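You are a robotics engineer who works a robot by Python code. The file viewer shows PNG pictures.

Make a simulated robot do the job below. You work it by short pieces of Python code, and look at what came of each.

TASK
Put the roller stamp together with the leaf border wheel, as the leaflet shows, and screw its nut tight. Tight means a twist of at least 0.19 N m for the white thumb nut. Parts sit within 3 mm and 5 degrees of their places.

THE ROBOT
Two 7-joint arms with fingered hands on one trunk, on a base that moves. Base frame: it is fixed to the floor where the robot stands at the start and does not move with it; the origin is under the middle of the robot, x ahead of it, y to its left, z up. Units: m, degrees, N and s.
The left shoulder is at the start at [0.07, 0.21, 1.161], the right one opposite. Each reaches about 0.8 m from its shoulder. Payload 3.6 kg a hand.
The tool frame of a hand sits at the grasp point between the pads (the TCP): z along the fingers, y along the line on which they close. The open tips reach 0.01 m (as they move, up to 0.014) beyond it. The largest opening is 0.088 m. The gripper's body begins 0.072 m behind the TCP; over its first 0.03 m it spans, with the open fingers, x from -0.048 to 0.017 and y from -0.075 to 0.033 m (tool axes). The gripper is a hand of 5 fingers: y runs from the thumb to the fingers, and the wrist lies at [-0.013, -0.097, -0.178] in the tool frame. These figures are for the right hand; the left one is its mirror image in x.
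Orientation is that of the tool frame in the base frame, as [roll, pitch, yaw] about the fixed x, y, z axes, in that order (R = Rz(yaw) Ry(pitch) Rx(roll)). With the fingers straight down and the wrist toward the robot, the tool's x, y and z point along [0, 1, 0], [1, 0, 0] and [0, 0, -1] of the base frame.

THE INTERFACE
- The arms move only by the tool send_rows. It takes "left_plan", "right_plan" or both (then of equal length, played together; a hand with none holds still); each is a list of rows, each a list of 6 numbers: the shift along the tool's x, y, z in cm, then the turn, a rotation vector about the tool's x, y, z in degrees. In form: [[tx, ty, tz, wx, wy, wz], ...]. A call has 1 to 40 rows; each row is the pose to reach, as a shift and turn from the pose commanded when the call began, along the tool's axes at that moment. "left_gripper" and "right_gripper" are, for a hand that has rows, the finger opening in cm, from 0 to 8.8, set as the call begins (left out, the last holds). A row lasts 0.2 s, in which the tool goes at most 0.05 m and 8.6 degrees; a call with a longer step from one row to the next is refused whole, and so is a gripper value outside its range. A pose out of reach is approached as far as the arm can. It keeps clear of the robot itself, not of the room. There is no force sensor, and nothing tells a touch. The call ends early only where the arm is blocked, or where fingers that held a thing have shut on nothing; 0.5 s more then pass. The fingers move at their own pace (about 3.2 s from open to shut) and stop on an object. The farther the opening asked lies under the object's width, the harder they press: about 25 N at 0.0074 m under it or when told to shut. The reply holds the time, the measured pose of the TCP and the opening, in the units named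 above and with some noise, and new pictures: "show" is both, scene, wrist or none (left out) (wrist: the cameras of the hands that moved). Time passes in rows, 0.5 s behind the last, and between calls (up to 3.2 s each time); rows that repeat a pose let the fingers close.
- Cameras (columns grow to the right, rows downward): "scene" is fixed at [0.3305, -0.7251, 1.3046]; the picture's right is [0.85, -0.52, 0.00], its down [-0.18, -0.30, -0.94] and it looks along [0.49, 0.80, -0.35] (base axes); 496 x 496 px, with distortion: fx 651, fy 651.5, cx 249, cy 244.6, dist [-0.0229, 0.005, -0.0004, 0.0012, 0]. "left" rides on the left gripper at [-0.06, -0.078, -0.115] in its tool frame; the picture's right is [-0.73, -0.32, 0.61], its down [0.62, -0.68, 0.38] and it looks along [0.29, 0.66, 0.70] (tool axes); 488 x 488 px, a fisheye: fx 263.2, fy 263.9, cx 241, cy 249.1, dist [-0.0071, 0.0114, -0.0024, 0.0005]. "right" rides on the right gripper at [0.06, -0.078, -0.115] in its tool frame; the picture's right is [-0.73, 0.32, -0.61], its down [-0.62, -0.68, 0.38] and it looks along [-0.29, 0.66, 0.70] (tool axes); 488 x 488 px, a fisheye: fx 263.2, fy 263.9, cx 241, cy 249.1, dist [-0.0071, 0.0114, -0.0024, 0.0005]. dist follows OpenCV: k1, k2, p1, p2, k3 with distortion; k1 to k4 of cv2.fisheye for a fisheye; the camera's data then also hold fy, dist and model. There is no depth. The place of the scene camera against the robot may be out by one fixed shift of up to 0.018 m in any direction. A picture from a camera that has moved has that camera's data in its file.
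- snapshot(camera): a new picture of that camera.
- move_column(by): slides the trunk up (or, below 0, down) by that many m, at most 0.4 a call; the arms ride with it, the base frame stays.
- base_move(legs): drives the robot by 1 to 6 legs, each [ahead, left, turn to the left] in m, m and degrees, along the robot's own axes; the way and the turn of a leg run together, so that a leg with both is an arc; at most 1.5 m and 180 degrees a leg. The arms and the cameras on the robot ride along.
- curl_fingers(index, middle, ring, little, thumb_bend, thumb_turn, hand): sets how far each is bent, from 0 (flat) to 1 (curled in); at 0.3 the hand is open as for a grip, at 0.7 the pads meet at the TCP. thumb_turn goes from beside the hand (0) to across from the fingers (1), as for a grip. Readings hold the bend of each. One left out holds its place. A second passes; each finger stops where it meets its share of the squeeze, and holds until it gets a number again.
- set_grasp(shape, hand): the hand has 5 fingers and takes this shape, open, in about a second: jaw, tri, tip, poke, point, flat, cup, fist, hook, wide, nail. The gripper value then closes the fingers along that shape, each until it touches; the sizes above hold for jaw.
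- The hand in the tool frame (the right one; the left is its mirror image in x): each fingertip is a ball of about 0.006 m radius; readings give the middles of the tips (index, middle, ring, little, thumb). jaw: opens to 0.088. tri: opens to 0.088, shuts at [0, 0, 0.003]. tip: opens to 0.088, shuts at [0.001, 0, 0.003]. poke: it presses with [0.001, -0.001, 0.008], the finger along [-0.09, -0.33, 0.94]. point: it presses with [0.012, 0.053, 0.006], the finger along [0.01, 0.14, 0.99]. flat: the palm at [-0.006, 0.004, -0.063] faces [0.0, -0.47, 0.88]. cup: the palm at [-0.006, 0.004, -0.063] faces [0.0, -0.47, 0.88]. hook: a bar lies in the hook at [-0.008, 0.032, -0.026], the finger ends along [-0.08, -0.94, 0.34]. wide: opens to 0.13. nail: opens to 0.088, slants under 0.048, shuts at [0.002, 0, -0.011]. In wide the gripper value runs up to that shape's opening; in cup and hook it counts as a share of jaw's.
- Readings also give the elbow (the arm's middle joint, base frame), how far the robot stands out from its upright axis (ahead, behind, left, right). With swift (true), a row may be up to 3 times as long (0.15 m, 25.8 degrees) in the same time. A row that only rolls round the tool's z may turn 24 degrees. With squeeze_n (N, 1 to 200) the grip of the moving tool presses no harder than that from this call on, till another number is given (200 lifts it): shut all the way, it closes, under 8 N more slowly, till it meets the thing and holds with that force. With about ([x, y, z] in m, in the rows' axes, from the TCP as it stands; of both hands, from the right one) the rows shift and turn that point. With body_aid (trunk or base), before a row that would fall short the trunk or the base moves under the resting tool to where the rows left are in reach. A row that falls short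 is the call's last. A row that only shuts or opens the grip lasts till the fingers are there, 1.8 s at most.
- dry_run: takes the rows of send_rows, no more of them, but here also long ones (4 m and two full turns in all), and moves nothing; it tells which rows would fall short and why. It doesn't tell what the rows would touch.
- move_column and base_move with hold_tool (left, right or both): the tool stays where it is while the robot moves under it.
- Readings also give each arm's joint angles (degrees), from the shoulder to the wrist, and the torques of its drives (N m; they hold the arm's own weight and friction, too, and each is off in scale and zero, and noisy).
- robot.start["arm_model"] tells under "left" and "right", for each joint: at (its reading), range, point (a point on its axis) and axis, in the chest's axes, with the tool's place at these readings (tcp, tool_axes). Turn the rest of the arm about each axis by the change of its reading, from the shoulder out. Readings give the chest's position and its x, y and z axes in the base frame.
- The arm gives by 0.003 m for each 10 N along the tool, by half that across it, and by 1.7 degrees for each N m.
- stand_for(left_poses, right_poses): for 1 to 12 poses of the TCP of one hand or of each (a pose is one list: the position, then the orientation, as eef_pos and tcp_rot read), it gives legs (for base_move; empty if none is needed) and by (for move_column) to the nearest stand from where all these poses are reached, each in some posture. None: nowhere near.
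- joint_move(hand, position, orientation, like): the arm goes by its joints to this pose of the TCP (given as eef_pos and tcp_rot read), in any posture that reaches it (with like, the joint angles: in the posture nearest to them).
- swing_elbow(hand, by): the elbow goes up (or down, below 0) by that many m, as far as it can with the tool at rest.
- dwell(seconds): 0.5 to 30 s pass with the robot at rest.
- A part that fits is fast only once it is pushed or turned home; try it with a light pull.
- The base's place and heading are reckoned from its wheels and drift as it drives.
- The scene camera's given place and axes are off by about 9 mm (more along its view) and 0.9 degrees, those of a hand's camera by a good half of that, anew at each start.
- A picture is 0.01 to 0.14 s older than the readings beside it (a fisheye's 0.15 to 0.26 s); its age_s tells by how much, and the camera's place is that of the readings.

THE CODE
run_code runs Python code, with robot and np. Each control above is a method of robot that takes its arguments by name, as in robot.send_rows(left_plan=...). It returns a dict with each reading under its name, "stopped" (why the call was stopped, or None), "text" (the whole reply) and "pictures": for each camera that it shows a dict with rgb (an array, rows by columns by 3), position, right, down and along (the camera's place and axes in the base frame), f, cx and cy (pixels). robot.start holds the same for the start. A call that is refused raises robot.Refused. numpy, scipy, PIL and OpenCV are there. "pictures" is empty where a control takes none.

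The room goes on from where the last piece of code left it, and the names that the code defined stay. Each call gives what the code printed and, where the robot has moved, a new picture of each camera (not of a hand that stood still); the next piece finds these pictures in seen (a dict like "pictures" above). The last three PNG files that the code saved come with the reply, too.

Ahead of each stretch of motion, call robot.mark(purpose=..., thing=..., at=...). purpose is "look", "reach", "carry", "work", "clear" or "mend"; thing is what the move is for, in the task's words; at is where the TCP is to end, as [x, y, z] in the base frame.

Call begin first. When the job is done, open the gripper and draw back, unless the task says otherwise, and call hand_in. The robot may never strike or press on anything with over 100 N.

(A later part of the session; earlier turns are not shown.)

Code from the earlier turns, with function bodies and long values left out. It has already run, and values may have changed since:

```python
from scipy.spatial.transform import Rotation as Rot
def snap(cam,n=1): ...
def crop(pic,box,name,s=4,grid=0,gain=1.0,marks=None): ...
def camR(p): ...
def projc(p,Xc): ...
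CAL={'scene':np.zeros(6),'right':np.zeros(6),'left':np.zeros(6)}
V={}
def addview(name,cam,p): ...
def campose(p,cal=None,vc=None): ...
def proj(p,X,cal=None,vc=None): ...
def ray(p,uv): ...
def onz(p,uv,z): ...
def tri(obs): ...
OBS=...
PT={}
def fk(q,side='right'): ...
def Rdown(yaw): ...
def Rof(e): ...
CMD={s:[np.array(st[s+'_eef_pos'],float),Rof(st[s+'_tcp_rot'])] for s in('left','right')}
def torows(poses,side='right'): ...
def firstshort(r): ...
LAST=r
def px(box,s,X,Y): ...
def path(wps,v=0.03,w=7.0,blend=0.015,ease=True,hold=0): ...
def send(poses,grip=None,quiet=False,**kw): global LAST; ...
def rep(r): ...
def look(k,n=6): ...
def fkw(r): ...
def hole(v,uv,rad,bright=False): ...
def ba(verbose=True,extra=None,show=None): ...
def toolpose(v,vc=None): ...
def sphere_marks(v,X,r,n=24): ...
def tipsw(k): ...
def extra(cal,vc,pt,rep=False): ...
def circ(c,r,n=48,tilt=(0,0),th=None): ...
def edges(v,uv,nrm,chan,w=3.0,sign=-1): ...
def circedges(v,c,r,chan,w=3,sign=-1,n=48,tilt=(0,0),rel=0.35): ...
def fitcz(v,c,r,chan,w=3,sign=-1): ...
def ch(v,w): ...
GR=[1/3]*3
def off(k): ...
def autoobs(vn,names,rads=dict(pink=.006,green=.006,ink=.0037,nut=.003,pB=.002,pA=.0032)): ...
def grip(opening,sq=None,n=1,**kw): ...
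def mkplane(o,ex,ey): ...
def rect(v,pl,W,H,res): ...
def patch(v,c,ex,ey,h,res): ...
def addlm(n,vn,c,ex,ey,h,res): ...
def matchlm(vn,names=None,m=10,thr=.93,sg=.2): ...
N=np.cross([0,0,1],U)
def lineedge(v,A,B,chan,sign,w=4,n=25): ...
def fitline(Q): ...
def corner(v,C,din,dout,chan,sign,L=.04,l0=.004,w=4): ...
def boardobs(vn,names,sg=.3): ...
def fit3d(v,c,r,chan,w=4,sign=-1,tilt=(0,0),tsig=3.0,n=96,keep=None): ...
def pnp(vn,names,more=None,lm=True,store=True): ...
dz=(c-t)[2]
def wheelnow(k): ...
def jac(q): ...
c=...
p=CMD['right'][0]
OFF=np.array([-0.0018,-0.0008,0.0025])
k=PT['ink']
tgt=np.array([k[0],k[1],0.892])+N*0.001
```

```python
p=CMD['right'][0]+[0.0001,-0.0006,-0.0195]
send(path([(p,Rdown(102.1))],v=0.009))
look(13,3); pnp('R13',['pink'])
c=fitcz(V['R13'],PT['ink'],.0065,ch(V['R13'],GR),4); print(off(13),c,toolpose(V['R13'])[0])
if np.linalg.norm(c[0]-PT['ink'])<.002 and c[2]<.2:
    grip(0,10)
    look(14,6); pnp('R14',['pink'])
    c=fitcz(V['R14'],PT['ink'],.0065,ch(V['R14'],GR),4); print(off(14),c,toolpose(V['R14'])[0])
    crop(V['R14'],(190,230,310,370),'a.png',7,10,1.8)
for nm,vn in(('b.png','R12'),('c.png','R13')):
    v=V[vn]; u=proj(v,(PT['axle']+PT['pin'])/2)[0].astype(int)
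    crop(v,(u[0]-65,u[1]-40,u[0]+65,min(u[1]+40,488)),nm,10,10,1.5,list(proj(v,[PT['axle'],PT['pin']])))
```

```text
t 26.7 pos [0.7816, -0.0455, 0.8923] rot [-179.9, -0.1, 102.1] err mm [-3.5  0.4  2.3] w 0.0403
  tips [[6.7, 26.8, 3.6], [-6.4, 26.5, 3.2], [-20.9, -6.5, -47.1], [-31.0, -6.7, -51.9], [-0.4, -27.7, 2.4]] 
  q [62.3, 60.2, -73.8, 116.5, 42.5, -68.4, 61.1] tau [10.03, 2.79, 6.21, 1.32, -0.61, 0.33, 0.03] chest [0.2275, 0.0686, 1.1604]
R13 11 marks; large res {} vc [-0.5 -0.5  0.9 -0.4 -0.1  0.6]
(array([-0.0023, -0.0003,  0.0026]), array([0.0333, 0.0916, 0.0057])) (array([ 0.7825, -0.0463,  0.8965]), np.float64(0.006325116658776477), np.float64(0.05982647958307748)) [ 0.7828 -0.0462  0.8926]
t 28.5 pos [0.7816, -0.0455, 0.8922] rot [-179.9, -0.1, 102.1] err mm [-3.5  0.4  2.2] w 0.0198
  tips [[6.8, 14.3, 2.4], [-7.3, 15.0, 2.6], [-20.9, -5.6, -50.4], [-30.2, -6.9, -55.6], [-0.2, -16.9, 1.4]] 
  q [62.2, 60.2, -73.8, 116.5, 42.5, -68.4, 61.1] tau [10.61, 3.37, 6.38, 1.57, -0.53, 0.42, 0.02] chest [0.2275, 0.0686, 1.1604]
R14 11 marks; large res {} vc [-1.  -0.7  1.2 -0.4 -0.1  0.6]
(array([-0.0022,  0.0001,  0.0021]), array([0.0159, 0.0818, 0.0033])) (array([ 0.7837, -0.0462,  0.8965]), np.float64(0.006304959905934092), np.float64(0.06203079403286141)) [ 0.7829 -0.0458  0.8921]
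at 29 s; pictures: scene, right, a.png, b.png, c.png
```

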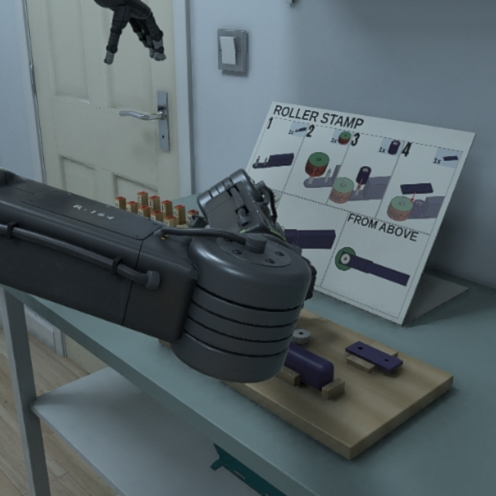

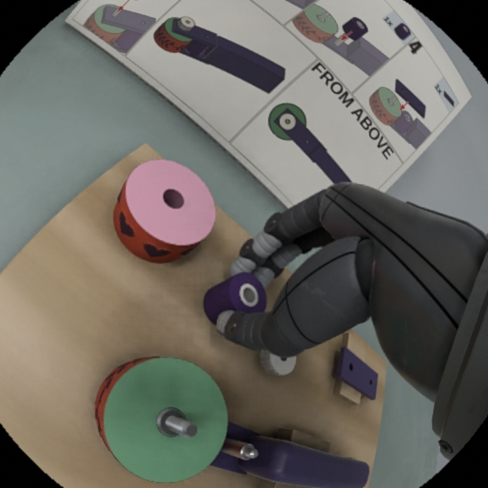

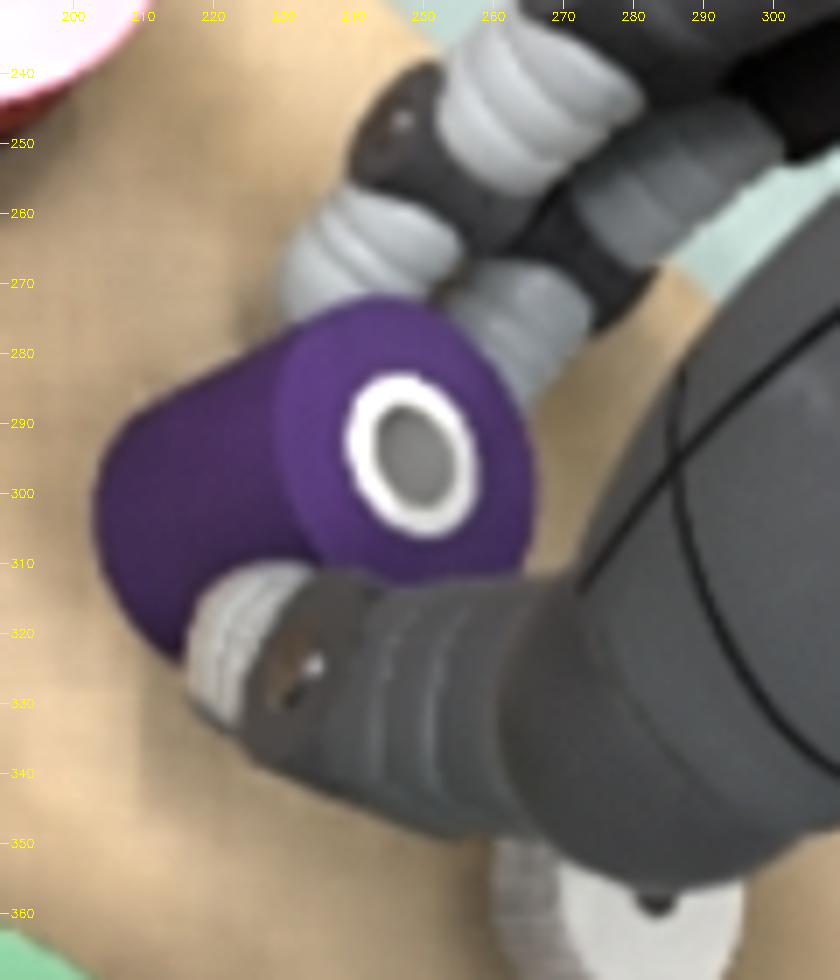

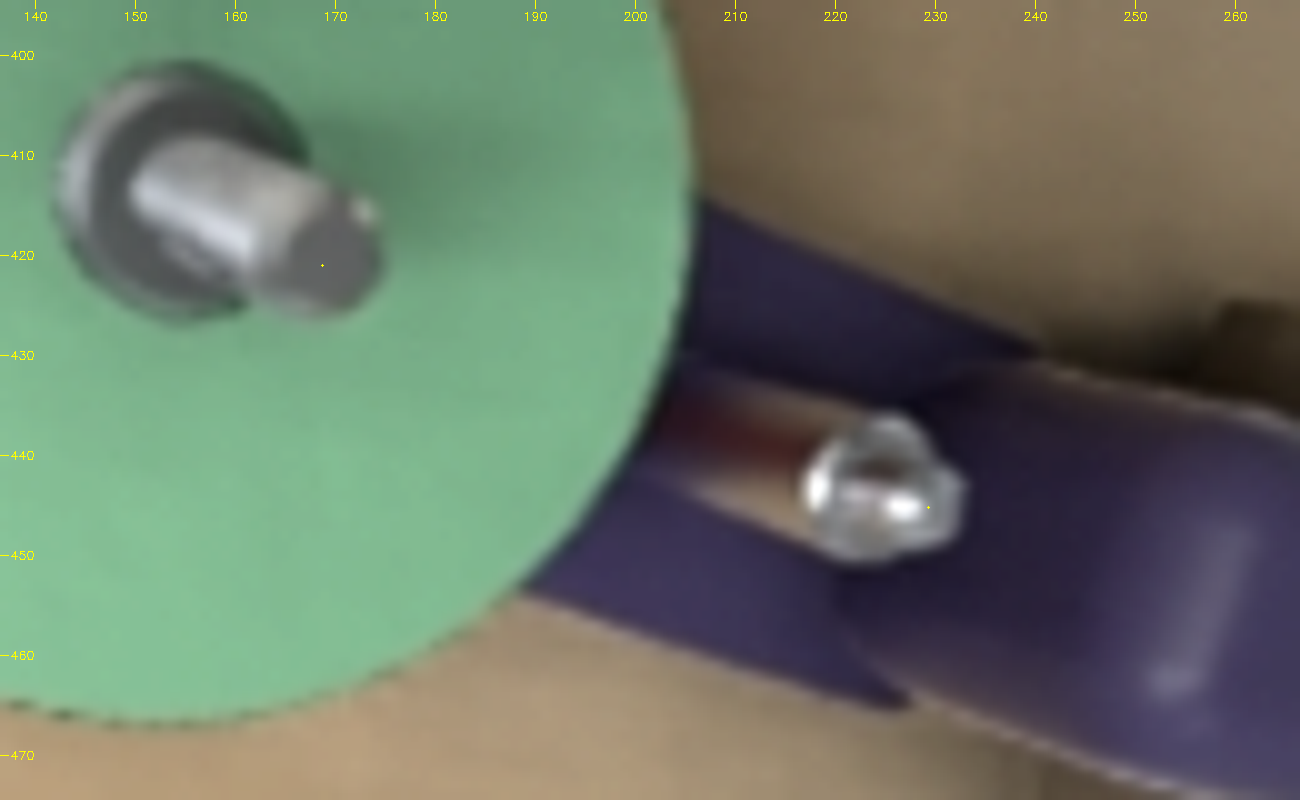

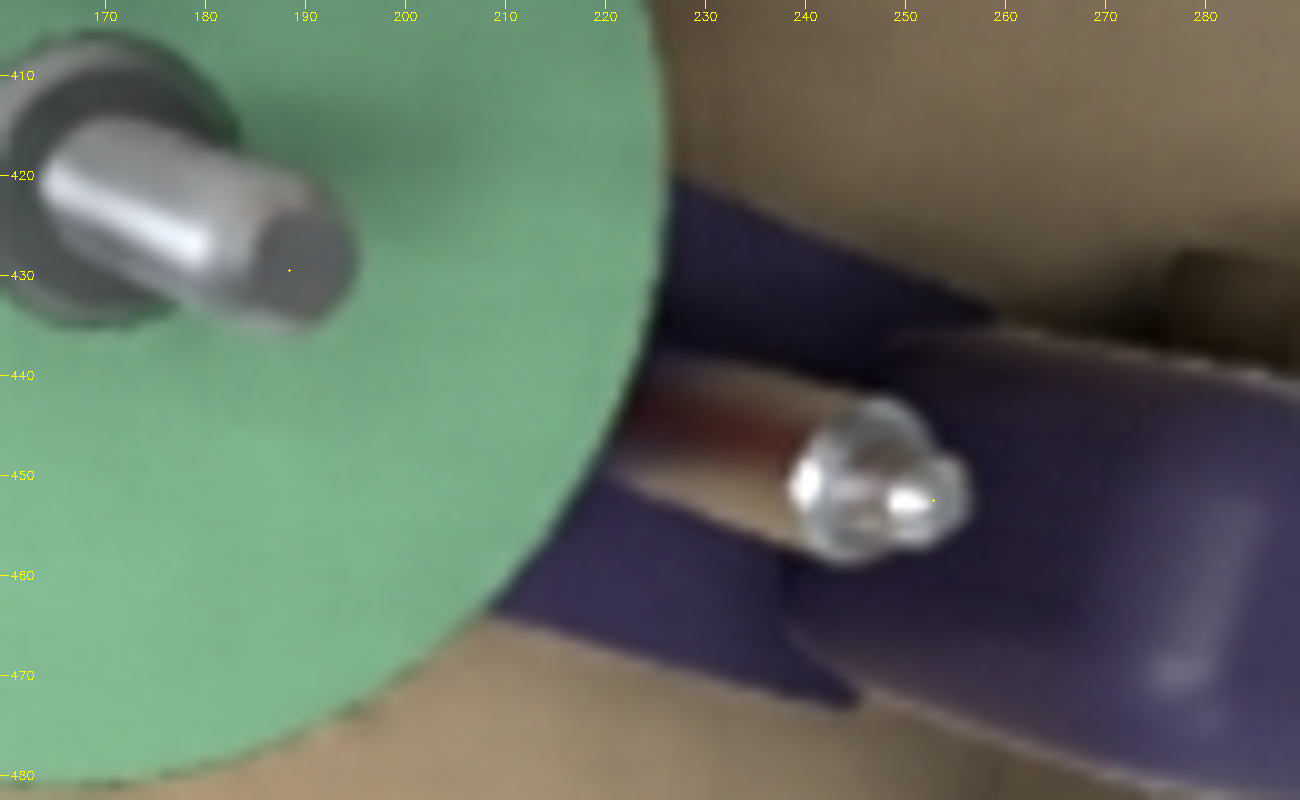

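```python
for vn,A,B in(('R12',(337,265),(930,505)),('R13',(305,265),(935,500))):
    v=V[vn]; u=proj(v,(PT['axle']+PT['pin'])/2)[0].astype(int); bx=(u[0]-65,u[1]-40)
    OBS[vn]['axle']=px(bx,10,*A)+(.4,); OBS[vn]['pin']=px(bx,10,*B)+(.6,)
    OBS[vn]['ink']=tuple(proj(v,fitcz(v,PT['ink'],.0065,ch(v,GR),4)[0])[0])
for n in('R9','R10','R14'): OBS.pop(n,None)
ba(False,extra); print(PT['axle'],PT['pin'],CAL['right'][:3]*1e3,np.degrees(CAL['right'][3:]))
for vn in('R11','R12','R13'): print({n:(proj(V[vn],PT[n])[0]-OBS[vn][n][:2]).round(1) for n in('axle','pin','ink','pink') if n in OBS[vn]}, fitcz(V[vn],[.7072,-.05,.8997],.0262,ch(V[vn],[-1,1,0]),5))
pnp('R14',['pink'],store=False)
t,R=toolpose(V['R14']); c=fitcz(V['R14'],PT['ink'],.0065,ch(V['R14'],GR),4)[0]; inh=c-t; print(inh)
OFF=np.array([-0.0018,-0.0008,0.0018])
tgt=np.array([PT['pin'][0]-inh[0],PT['pin'][1]-inh[1],0.934])
robot.mark(purpose="carry",thing="ink roller",at=[tgt[0],tgt[1],0.8955])
p=CMD['right'][0]
send(path([(p+[0,0,0.046],Rdown(102.1)),(tgt-OFF+[0,0,0.009],Rdown(102.1)),(tgt-OFF,Rdown(102.1))],v=0.018,blend=0.008))
look(15,6); pnp('R15',['pink'],store=False)
def inknow(k):
    v=V['R%d'%k]; t,R=toolpose(v); c,r_,e=fitcz(v,t+inh,.0063,ch(v,GR),4); print(k,c,r_,R.T@(c-t)*1e3,off(k)); 
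    print('wheel',fitcz(v,[.7072,-.05,.8997],.0262,ch(v,[-1,1,0]),5))
    return c
for k,nm in((14,'a.png'),(15,'b.png')):
    c=inknow(k); v=V['R%d'%k]
    crop(v,(150,235,290,355),nm,7,10,1.8,list(proj(v,circ(c,.0128)))+list(proj(v,circ(c-[0,0,.0265],.0128)))+list(proj(v,[PT['axle'],PT['pin']]))+list(proj(v,circ([*PT['pin'][:2],.8727],.0035,16))))
```

```text
[ 0.7072 -0.0506  0.9177] [ 0.7159 -0.0899  0.9059] [-1.9046  3.2316  7.1135] [ 0.3448 -0.0165 -0.269 ]
{'axle': array([0.2, 0.4]), 'pink': array([-0. , -0.1])} (array([ 0.7077, -0.0507,  0.8997]), np.float64(0.02625200014963651), np.float64(0.06532997190753648))
{'axle': array([-0.2, -0.2]), 'pin': array([0.1, 0.1]), 'ink': array([-0. ,  0.1]), 'pink': array([0.1, 0. ])} (array([ 0.7074, -0.0506,  0.8997]), np.float64(0.02639058359456323), np.float64(0.04994217798300754))
{'axle': array([-0. ,  0.1]), 'pin': array([-0. , -0.1]), 'ink': array([-0.1,  0. ]), 'pink': array([ 0.1, -0. ])} (array([ 0.7074, -0.0508,  0.8997]), np.float64(0.02644908242047098), np.float64(0.040288402584407954))
R14 11 marks; large res {} vc [-1.  -0.2  1.  -0.5 -0.   0.6]
[ 0.0007 -0.0004  0.0044]
t 31.2 pos [0.7158, -0.0883, 0.9331] rot [-179.9, -0.1, 102.1] err mm [-1.2  0.4  0.9] w 0.0195
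  tips [[7.3, 13.8, 2.9], [-8.2, 15.0, 2.4], [-21.7, -4.5, -55.5], [-31.0, -5.5, -60.2], [-0.2, -16.9, 1.4]] 
  q [61.6, 75.1, -69.6, 134.0, 47.3, -70.9, 63.4] tau [7.23, 3.75, 5.73, 1.09, -0.65, 0.37, 0.02] chest [0.2272, 0.0683, 1.1604]
R15 13 marks; large res {} vc [ 0.8 -0.1  0.6  0.   0.7 -0.5]
14 [ 0.7833 -0.0465  0.8964] 0.00630278636600726 [-0.5209  0.6447 -4.3675] (array([-0.0026, -0.0003,  0.0021]), array([ 0.012 ,  0.0809, -0.0035]))
wheel (array([ 0.7074, -0.0508,  0.8997]), np.float64(0.026489782196270885), np.float64(0.04913073448920696))
15 [ 0.7165 -0.0895  0.9394] 0.006307839194421516 [-0.8487  0.6212 -4.3673] (array([-0.0013, -0.0001,  0.0028]), array([ 0.0569,  0.0113, -0.0182]))
wheel (array([ 0.7076, -0.0505,  0.8997]), np.float64(0.02633246224602701), np.float64(0.06919329986873786))
at 31 s; pictures: scene, right, a.png, b.png
```

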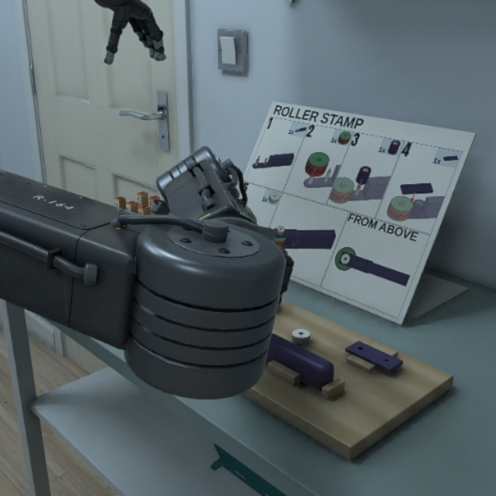

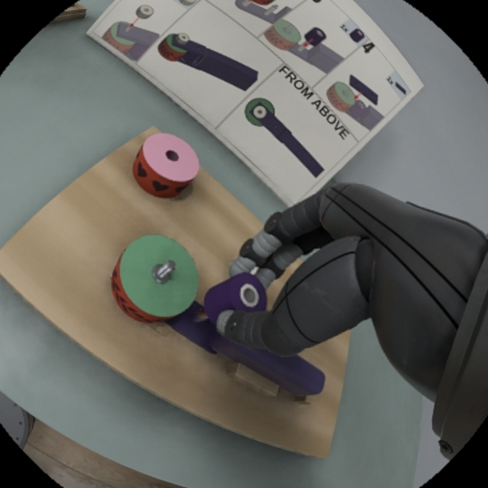

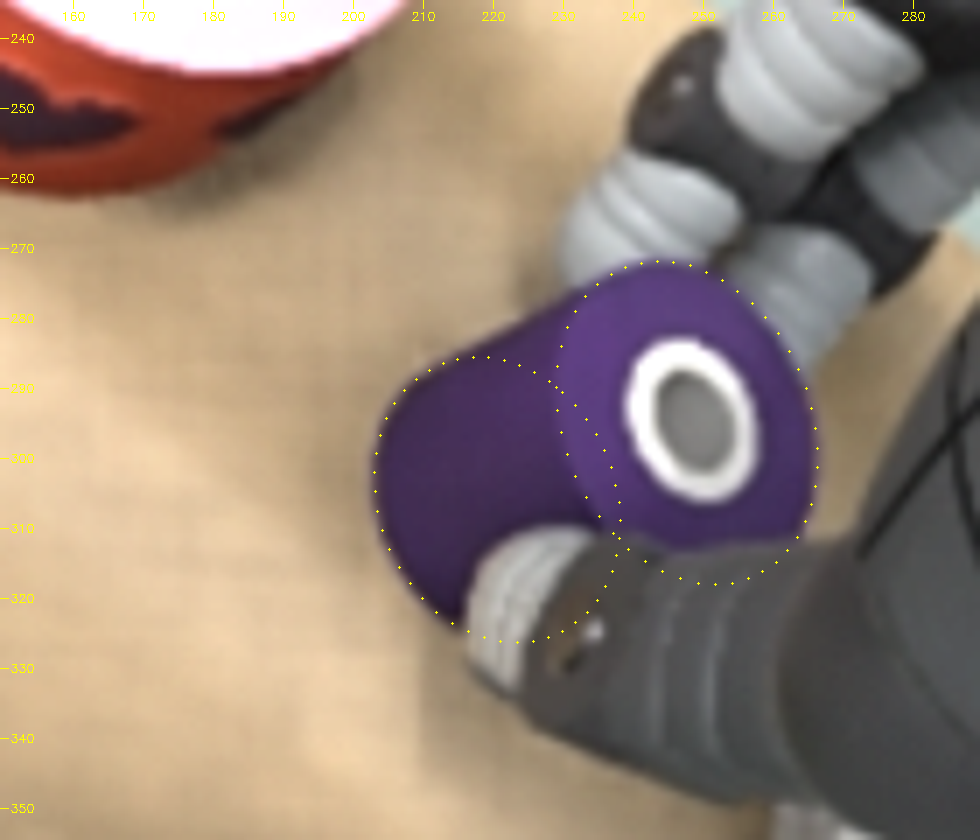

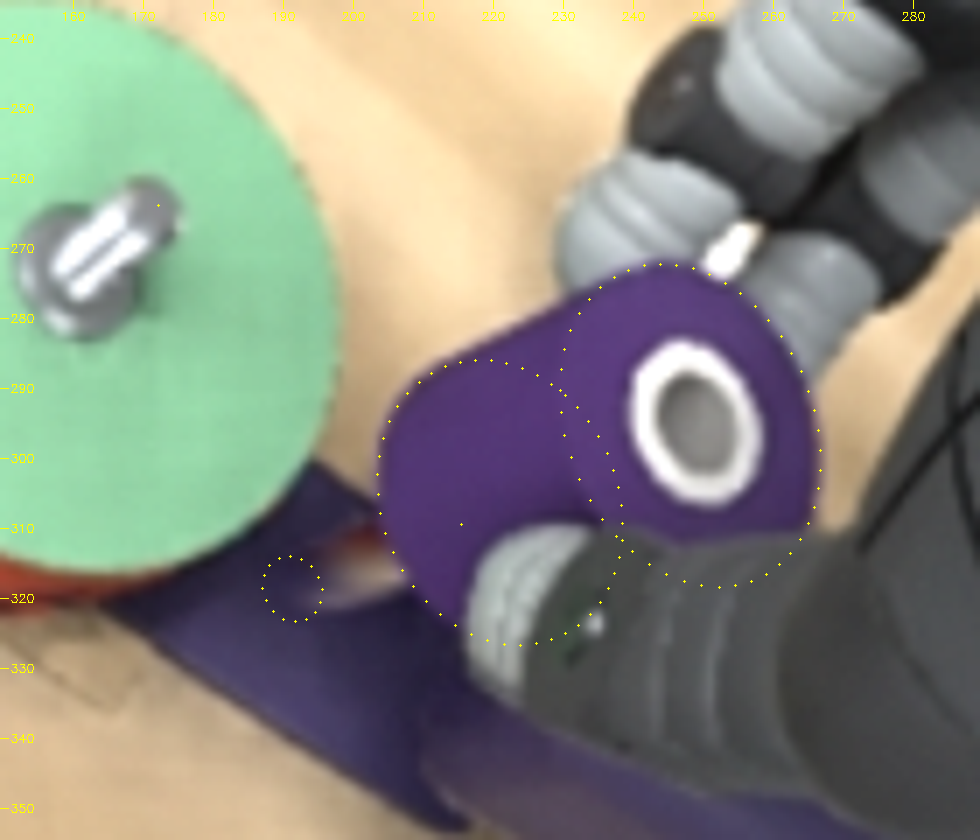

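```python
p=CMD['right'][0]+[-0.0005,-0.0004,0]
send(path([(p-[0,0,.004],Rdown(102.1)),(p-[0,0,.0165],Rdown(102.1))],v=0.005,blend=0))
look(16,4); pnp('R16',['pink'],store=False); c=inknow(16)
t,R=toolpose(V['R16'])
if c[2]<0.9245 and np.linalg.norm(R.T@(c-t)*1e3-[-0.85,0.62,-4.37])<0.9:
    send(path([(CMD['right'][0]-[0,0,c[2]-0.8995],Rdown(102.1))],v=0.006))
    look(17,4); pnp('R17',['pink'],store=False); c=inknow(17)
    crop(V['R17'],(130,215,310,375),'a.png',6,10,1.8)
```

```text
t 32.9 pos [0.7136, -0.0898, 0.9168] rot [-179.9, -0.1, 102.1] err mm [-2.9 -0.7  1.1] w 0.0195
  tips [[7.3, 13.8, 2.9], [-8.2, 15.0, 2.4], [-21.7, -4.5, -55.5], [-31.0, -5.5, -60.2], [-0.2, -16.9, 1.4]] 
  q [59.2, 75.1, -70.8, 133.6, 44.1, -69.0, 64.5] tau [6.73, 4.94, 5.42, 1.79, -0.29, 0.27, 0.02] chest [0.2274, 0.0683, 1.1604]
R16 13 marks; large res {} vc [ 0.2 -0.3 -0.6  0.3  0.1  0.5]
16 [ 0.7152 -0.0903  0.9215] 0.006378618483438246 [-0.8477  0.7732 -4.3676] (array([-0.0022, -0.0005,  0.0015]), array([0.0185, 0.0625, 0.0045]))
wheel (array([ 0.7072, -0.0506,  0.8997]), np.float64(0.02647772709255468), np.float64(0.0764419910934764))
t 34.9 pos [0.7139, -0.0893, 0.8946] rot [180.0, -0.1, 102.2] err mm [-2.6 -0.2  0.9] w 0.0195
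  tips [[7.1, 13.6, 3.1], [-8.2, 15.0, 2.4], [-20.3, -3.4, -55.3], [-31.0, -5.5, -60.2], [-1.1, -17.1, 1.8]] 
  q [56.3, 74.3, -72.3, 132.2, 40.0, -66.7, 65.7] tau [5.74, 5.31, 4.48, 1.26, -0.11, 0.02, -0.02] chest [0.2269, 0.0686, 1.1605]
R17 12 marks; large res {} vc [ 0.3  1.1  1.  -0.7  1.  -0.6]
17 [ 0.7163 -0.0906  0.8994] 0.006377457204826196 [-1.4898  1.3215 -4.3671] (array([-0.0018, -0.0003,  0.0013]), array([ 0.0538, -0.0147,  0.036 ]))
wheel (array([ 0.7074, -0.0505,  0.8997]), np.float64(0.026409448404065908), np.float64(0.09430696212531925))
at 35 s; pictures: scene, right, a.png
```

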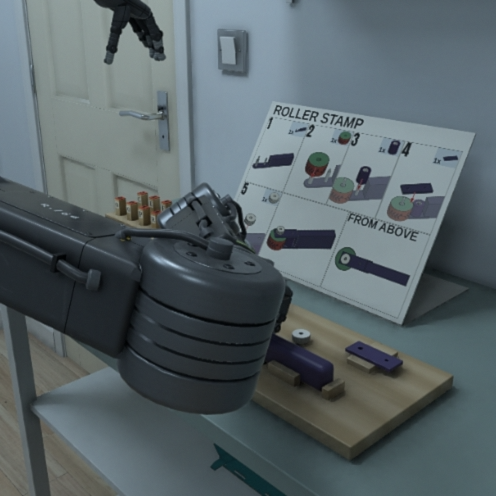

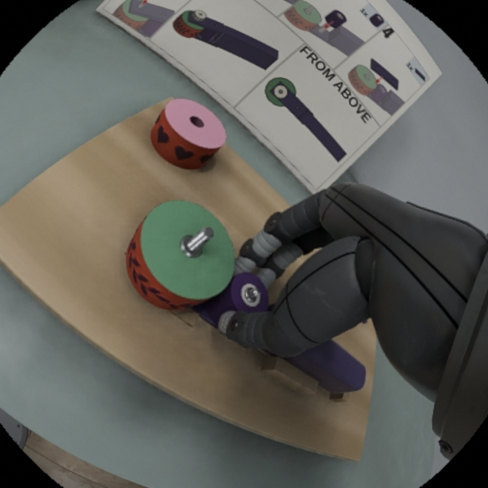

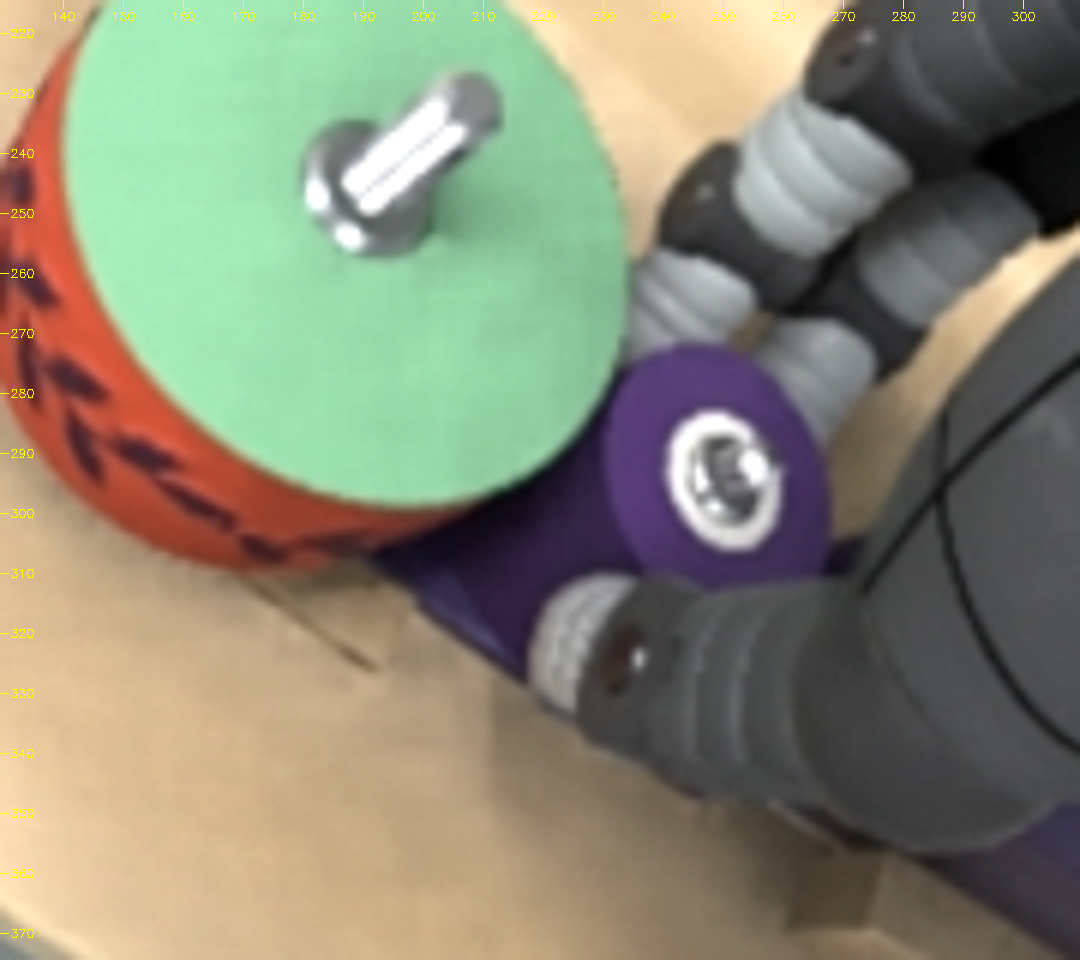

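```python
crop(V['R6'],(150,135,260,240),'a.png',10,10,1.6)
crop(V['R2'],(148,170,232,250),'b.png',12,10,1.6)
crop(V['R14'],(325,325,390,410),'c.png',12,10,1.8)
```

```text
at 35 s; pictures: a.png, b.png, c.png
```

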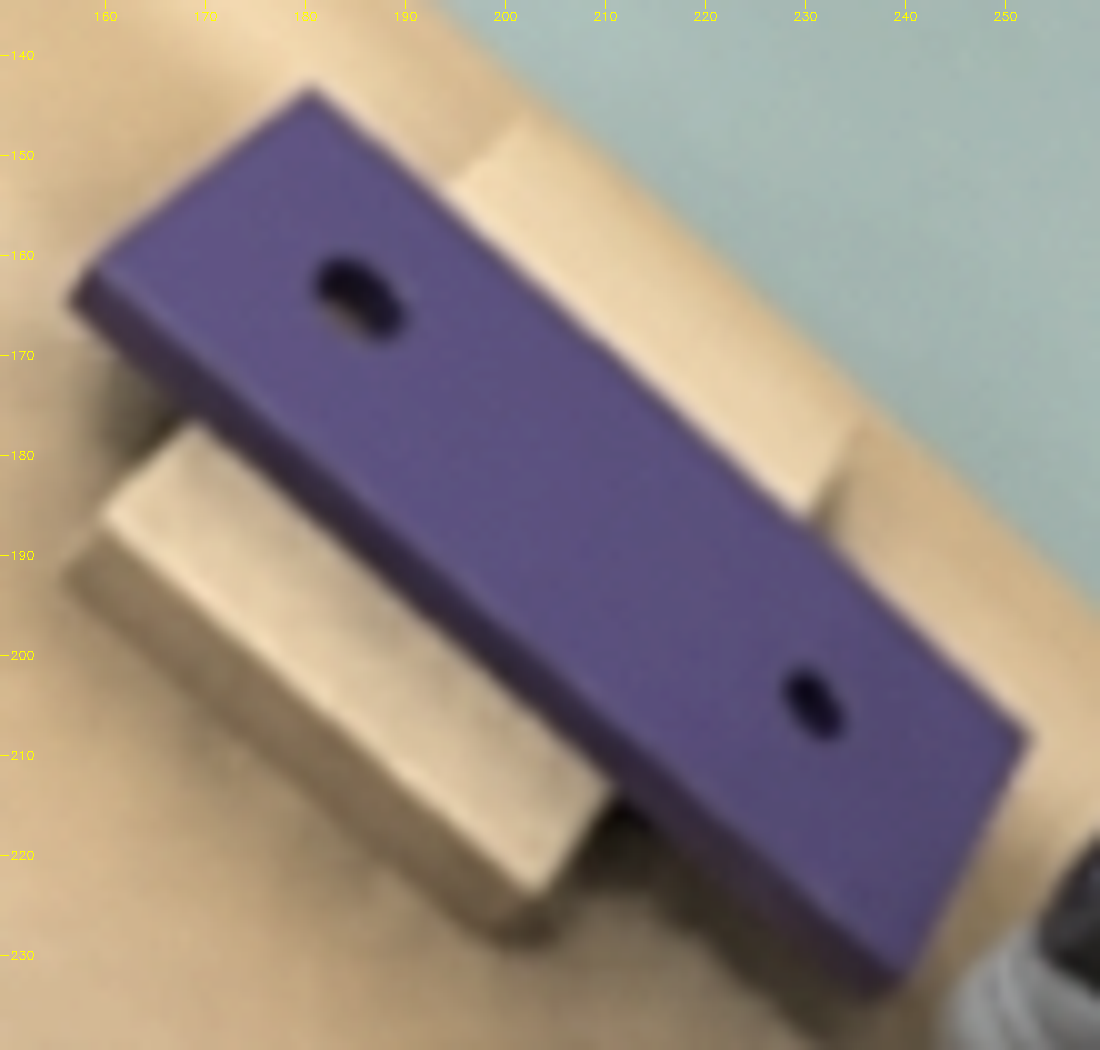

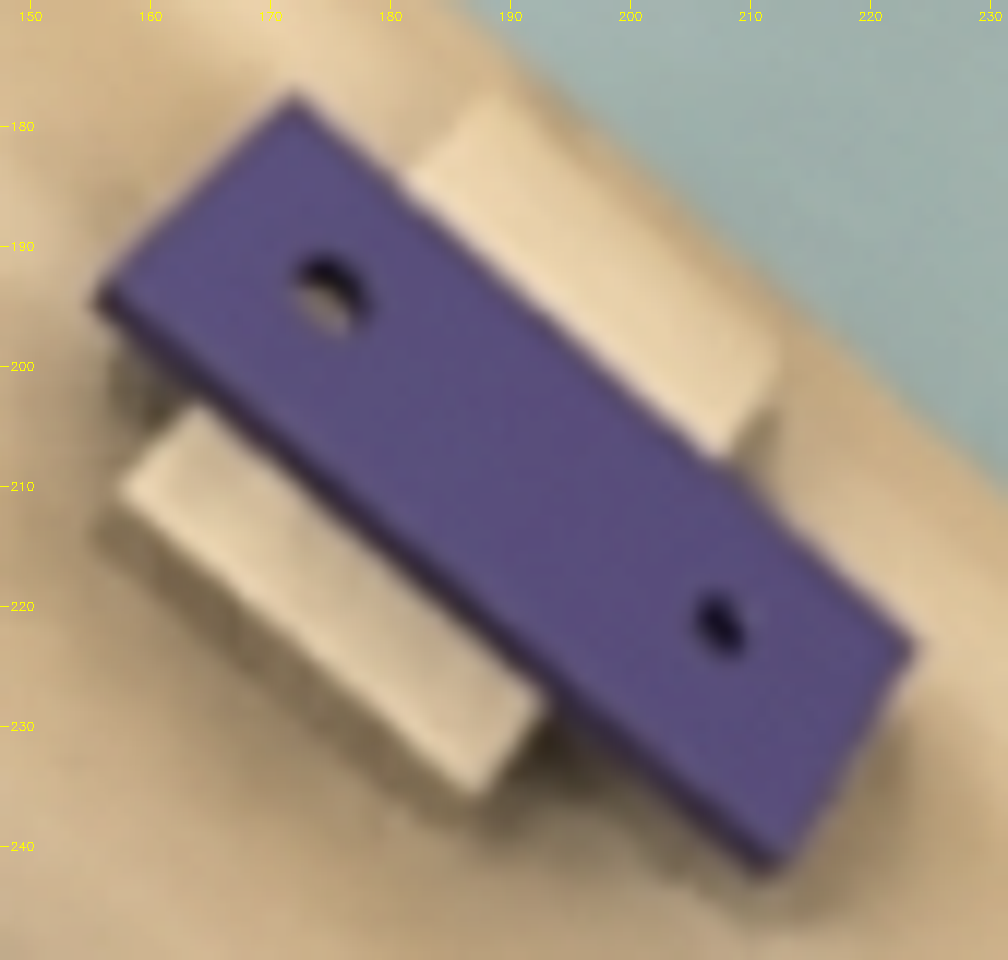

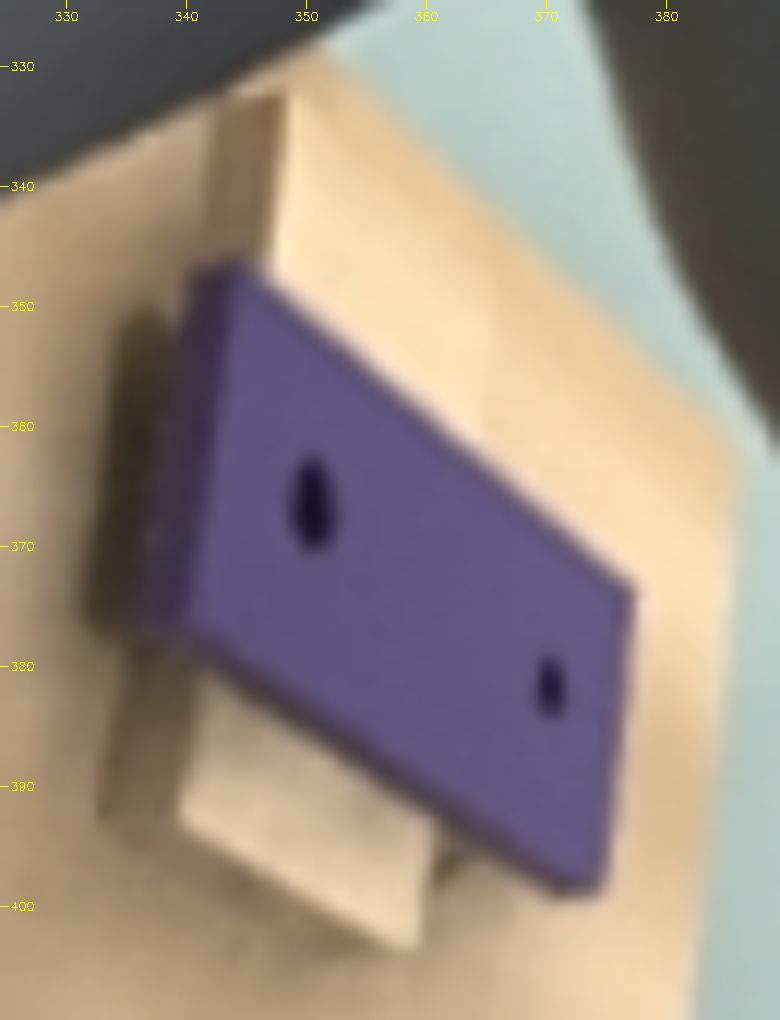

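```python
A_=lambda X,Y:('R6',px((150,135),10,X,Y)); B_=lambda X,Y:('R2',px((148,170),12,X,Y)); C_=lambda X,Y:('R14',px((325,325),12,X,Y)); S_=lambda X,Y:('S0',px((300,325),10,X,Y))
F=dict(FL=[A_(312,84),B_(293,88),C_(240,255),S_(588,158)],NL=[A_(92,262),B_(100,280),C_(185,625),S_(452,238)],FR=[A_(1036,737),B_(922,648),C_(638,590),S_(1030,362)],NR=[A_(908,972),B_(787,865),C_(605,890),S_(895,447)],
NLb=[A_(64,302),C_(128,640),S_(452,260)],
sNL=[A_(100,516),B_(115,490),C_(178,820),S_(470,333)],sNR=[A_(535,895),B_(476,800),C_(417,952),S_(693,445)],sNLb=[A_(60,578),C_(98,820),S_(470,380)],sFR=[A_(865,415),B_(785,360),S_(980,268)],
A=[A_(359,301),B_(331,295),C_(313,503),S_(604,233)],B=[A_(814,704),B_(718,626),C_(550,687),S_(865,353)])
Q={n:tri(o) for n,o in F.items()}
Up=(Q['B']-Q['A'])*[1,1,0];Up/=np.linalg.norm(Up);Np=np.cross([0,0,1],Up)
for n in Q: print(n,Q[n],np.round([(Q[n]-Q['A'])@Up*1e3,(Q[n]-Q['A'])@Np*1e3],1),[np.linalg.norm(proj(V[v],Q[n])[0]-uv).round(1) for v,uv in F[n]])
U=(PT['pin']-PT['axle'])*[1,1,0]; print(np.linalg.norm(U)); U/=np.linalg.norm(U); N=np.cross([0,0,1],U)
print(np.degrees(np.arctan2(Np[1],Np[0])),np.degrees(np.arctan2(N[1],N[0])))
```

```text
FL [ 0.835  -0.1511  0.883 ] [-13.8  14. ] [np.float64(0.1), np.float64(0.1), np.float64(0.1), np.float64(0.1)]
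NL [ 0.8076 -0.1574  0.8828] [-13.4 -14.1] [np.float64(0.9), np.float64(0.4), np.float64(0.2), np.float64(0.4)]
FR [ 0.849  -0.2188  0.8831] [55.3 13.7] [np.float64(0.3), np.float64(0.2), np.float64(0.2), np.float64(0.2)]
NR [ 0.8224 -0.2243  0.8829] [ 55.2 -13.4] [np.float64(0.8), np.float64(0.4), np.float64(0.5), np.float64(0.6)]
NLb [ 0.8074 -0.1575  0.879 ] [-13.3 -14.4] [np.float64(0.7), np.float64(0.9), np.float64(0.3)]
sNL [ 0.8001 -0.1705  0.8776] [ -2.1 -24.1] [np.float64(0.2), np.float64(0.3), np.float64(0.2), np.float64(0.2)]
sNR [ 0.8073 -0.2052  0.8778] [ 33.4 -24.3] [np.float64(0.3), np.float64(0.2), np.float64(0.7), np.float64(0.4)]
sNLb [ 0.8006 -0.1706  0.8706] [ -1.8 -23.7] [np.float64(0.4), np.float64(0.2), np.float64(0.1)]
sFR [ 0.8656 -0.1921  0.8777] [32.6 35.4] [np.float64(0.7), np.float64(0.6), np.float64(0.2)]
A [ 0.8241 -0.1675  0.8831] [0. 0.] [np.float64(0.1), np.float64(0.3), np.float64(0.3), np.float64(0.0)]
B [ 0.8325 -0.207   0.8833] [40.3  0. ] [np.float64(0.1), np.float64(0.0), np.float64(0.1), np.float64(0.1)]
0.0402494225519937
11.932596901043325 12.42813461408423
at 35 s; pictures: none, as the robot has not moved
```

```python
p=CMD['right'][0]
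robot.mark(purpose="clear",thing="ink roller",at=(p+OFF+[0,0,.03]).tolist())
send([(p,Rdown(102.1))]*4+path([(p+[0,0,.03],Rdown(102.1))],v=0.015),grip=3.9)
look(18,4); pnp('R18',['pink'],store=False)
print('ink',fitcz(V['R18'],[*PT['pin'][:2],.8997],.0063,ch(V['R18'],GR),3))
OFF=np.array([-0.0022,-0.0008,0.002])
GP=Q['A']+Up*0.0456+Np*0.0005; GP[2]=0.8831
robot.mark(purpose="reach",thing="cover plate",at=GP.tolist())
send(path([(GP-OFF+[0,0,0.042],Rdown(101.9)),(GP-OFF+[0,0,0.016],Rdown(101.9))],v=0.028,blend=.012))
look(19,6); pnp('R19',['pink','nut'])
v=V['R19']; print(off(19),toolpose(v)[0]-GP)
T=tipsw(19)
crop(v,(140,215,310,375),'a.png',6,10,1.6,sum([sphere_marks(v,X,.0055) for X in T],[])+list(proj(v,list(Q.values()))))
```

```text
t 37.9 pos [0.714, -0.0889, 0.9248] rot [-179.9, -0.1, 102.1] err mm [-2.5  0.2  1.1] w 0.0385
  tips [[7.6, 24.3, 3.2], [-8.1, 24.8, 2.4], [-20.8, -5.5, -47.1], [-30.0, -7.0, -52.3], [-0.3, -26.5, 2.2]] 
  q [62.8, 75.3, -73.2, 133.7, 45.7, -69.3, 64.5] tau [8.07, 4.05, 5.97, 1.44, -0.43, 0.23, -0.02] chest [0.2263, 0.0683, 1.1607]
R18 13 marks; large res {} vc [-1.1  1.6  0.8 -0.6  0.6 -0.2]
ink (array([ 0.7158, -0.0906,  0.8997]), np.float64(0.006373589767927605), np.float64(0.07888441328688517))
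t 41.1 pos [0.8337, -0.2093, 0.8984] rot [-179.9, -0.1, 102.2] err mm [-2.6  1.9  1.3] w 0.0385
  tips [[7.6, 24.3, 3.2], [-8.1, 24.8, 2.4], [-20.8, -5.5, -47.1], [-30.0, -7.0, -52.3], [-0.3, -26.5, 2.2]] 
  q [61.1, 76.2, -70.8, 100.4, 63.3, -49.2, 31.5] tau [9.48, 6.16, 7.04, 1.07, -0.26, 0.51, 0.03] chest [0.2265, 0.068, 1.1607]
R19 3 marks; large res {} vc [-0.3  0.3  0.7 -0.7  0.1 -0.1]
(array([-0.0023,  0.0005,  0.0007]), array([0.0643, 0.1287, 0.2206])) [-0.0001  0.0013  0.0147]
at 41 s; pictures: scene, right, a.png
```

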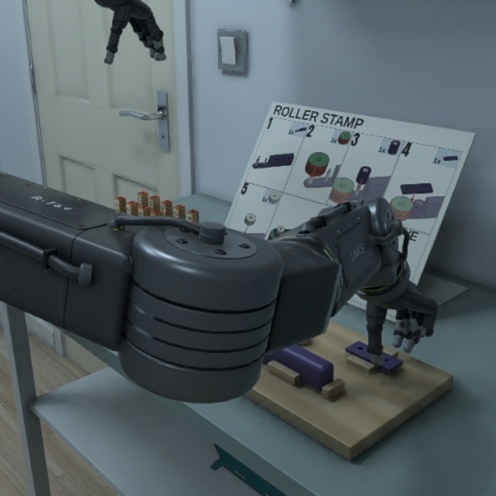

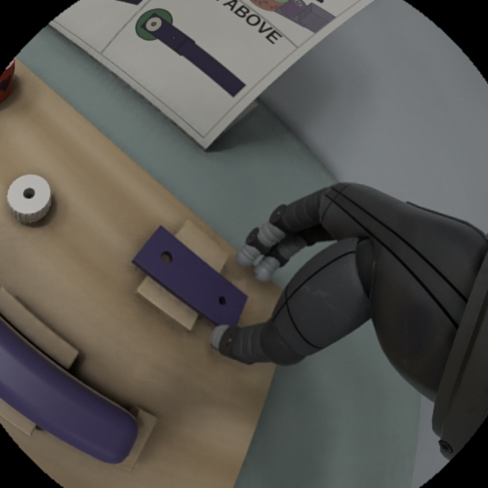

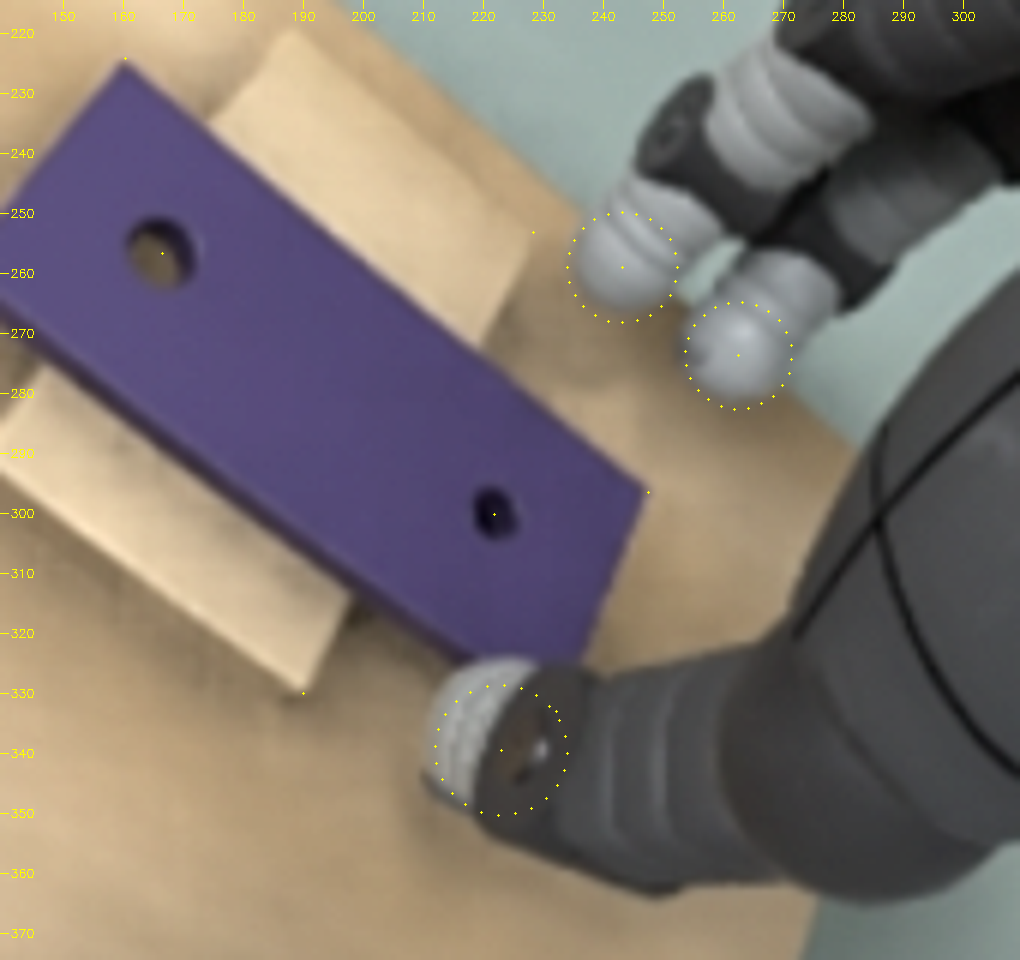

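```python
crop(V['S19'],(355,315,425,378),'a.png',14,5,2.2,sum([sphere_marks(V['S19'],X,.0052) for X in T],[]))
def pl(X): return np.round([(X-Q['A'])@Up*1e3,(X-Q['A'])@Np*1e3,X[2]*1e3],1)
print([pl(X) for X in T])
print(pl(onz(V['R19'],px((140,215),6,623,258),T[0][2])),pl(onz(V['R19'],px((140,215),6,737,348),T[1][2])))
print(pl(onz(V['R19'],px((140,215),6,478,345),.8777)),pl(onz(V['R19'],px((140,215),6,533,243),.8777)),pl(onz(V['R19'],px((140,215),6,647,490),.8831)))
```

```text
[array([ 36.7,  25. , 894.6]), array([ 52.4,  25.5, 895.3]), array([ 44.7, -25.8, 895.7])]
[ 36.3  26.  894.6] [ 51.9  26.2 895.3]
[ 33.   18.7 877.7] [ 33.1  34.3 877.7] [ 55.1  13.8 883.1]
at 41 s; pictures: a.png
```

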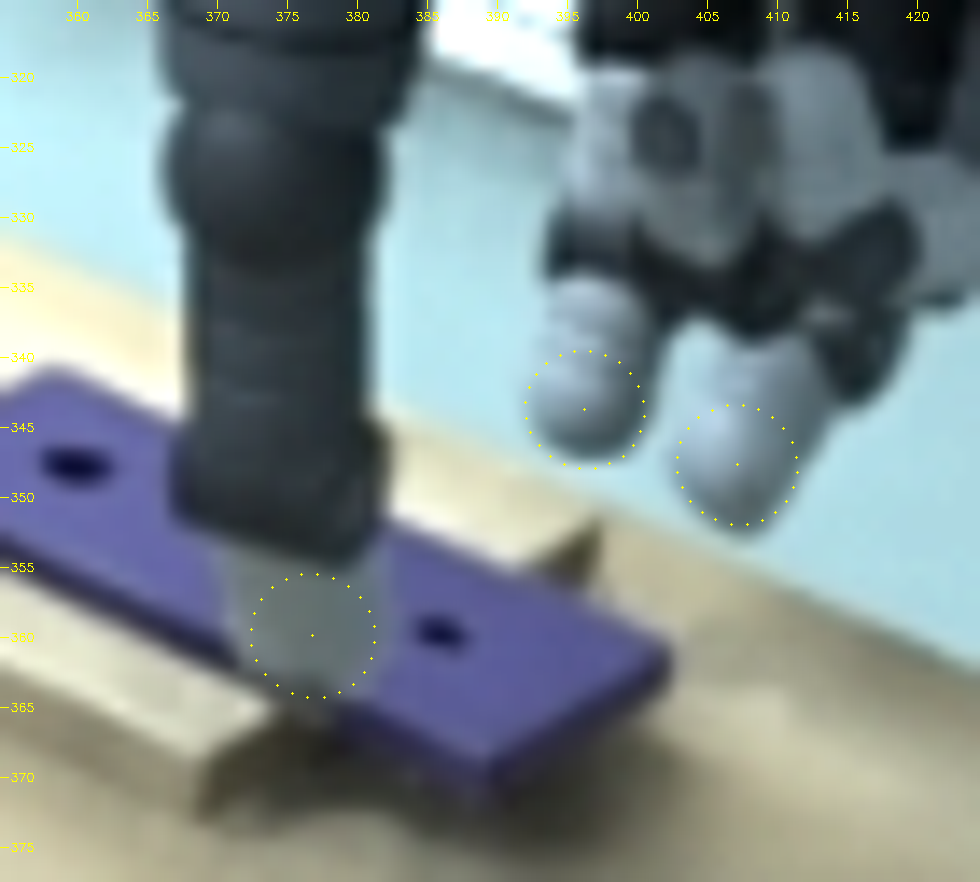

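```python
TI=[tri([('R19',px((140,215),6,623,258)),('S19',px((355,315),14,588,402))]),tri([('R19',px((140,215),6,737,348)),('S19',px((355,315),14,735,472))])]
print([pl(X) for X in TI]); t,R=toolpose(V['R19']); TIt=[R.T@(X-t) for X in TI]; print(TIt)
p=CMD['right'][0]+Up*0.0011
send(path([(p-[0,0,.004],Rdown(101.8)),(p-[0,0,.0145],Rdown(101.8))],v=0.005,blend=0))
look(20,6); pnp('R20',['nut','pB'])
v=V['R20']; t,R=toolpose(v); print(off(20),[pl(t+R@X) for X in TIt])
T=tipsw(20); print([pl(X) for X in T])
crop(v,(140,205,310,365),'a.png',6,10,1.6,sum([sphere_marks(v,X,.0052) for X in T],[])+list(proj(v,list(Q.values()))))
crop(V['S20'],(345,320,425,385),'b.png',12,5,2.2)
```

```text
[array([ 36.3,  25.9, 894.7]), array([ 52.1,  26.3, 894.5])]
[array([0.008 , 0.0253, 0.003 ]), array([-0.0078,  0.0256,  0.0032])]
t 42.4 pos [0.8333, -0.2117, 0.8838] rot [-179.9, -0.1, 102.1] err mm [-3.2  0.6  1.2] w 0.0385
  tips [[7.6, 24.3, 3.2], [-8.1, 24.8, 2.4], [-20.8, -5.5, -47.1], [-30.0, -7.0, -52.3], [-0.3, -26.5, 2.2]] 
  q [59.5, 75.8, -71.3, 99.3, 62.4, -47.2, 31.7] tau [8.54, 5.54, 6.76, 0.84, -0.3, 0.71, 0.02] chest [0.2265, 0.068, 1.1607]
R20 3 marks; large res {} vc [ 0.5 -0.9 -0.7  0.1  0.  -0.1]
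(array([-0.0029, -0.0002,  0.0022]), array([0.1195, 0.1365, 0.3288])) [array([ 37.9,  25.1, 881.8]), array([ 53.7,  25.5, 881.6])]
[array([ 38.3,  24.2, 881.6]), array([ 54. ,  24.7, 882.4]), array([ 46.4, -26.6, 882.7])]
at 42 s; pictures: scene, right, a.png, b.png
```

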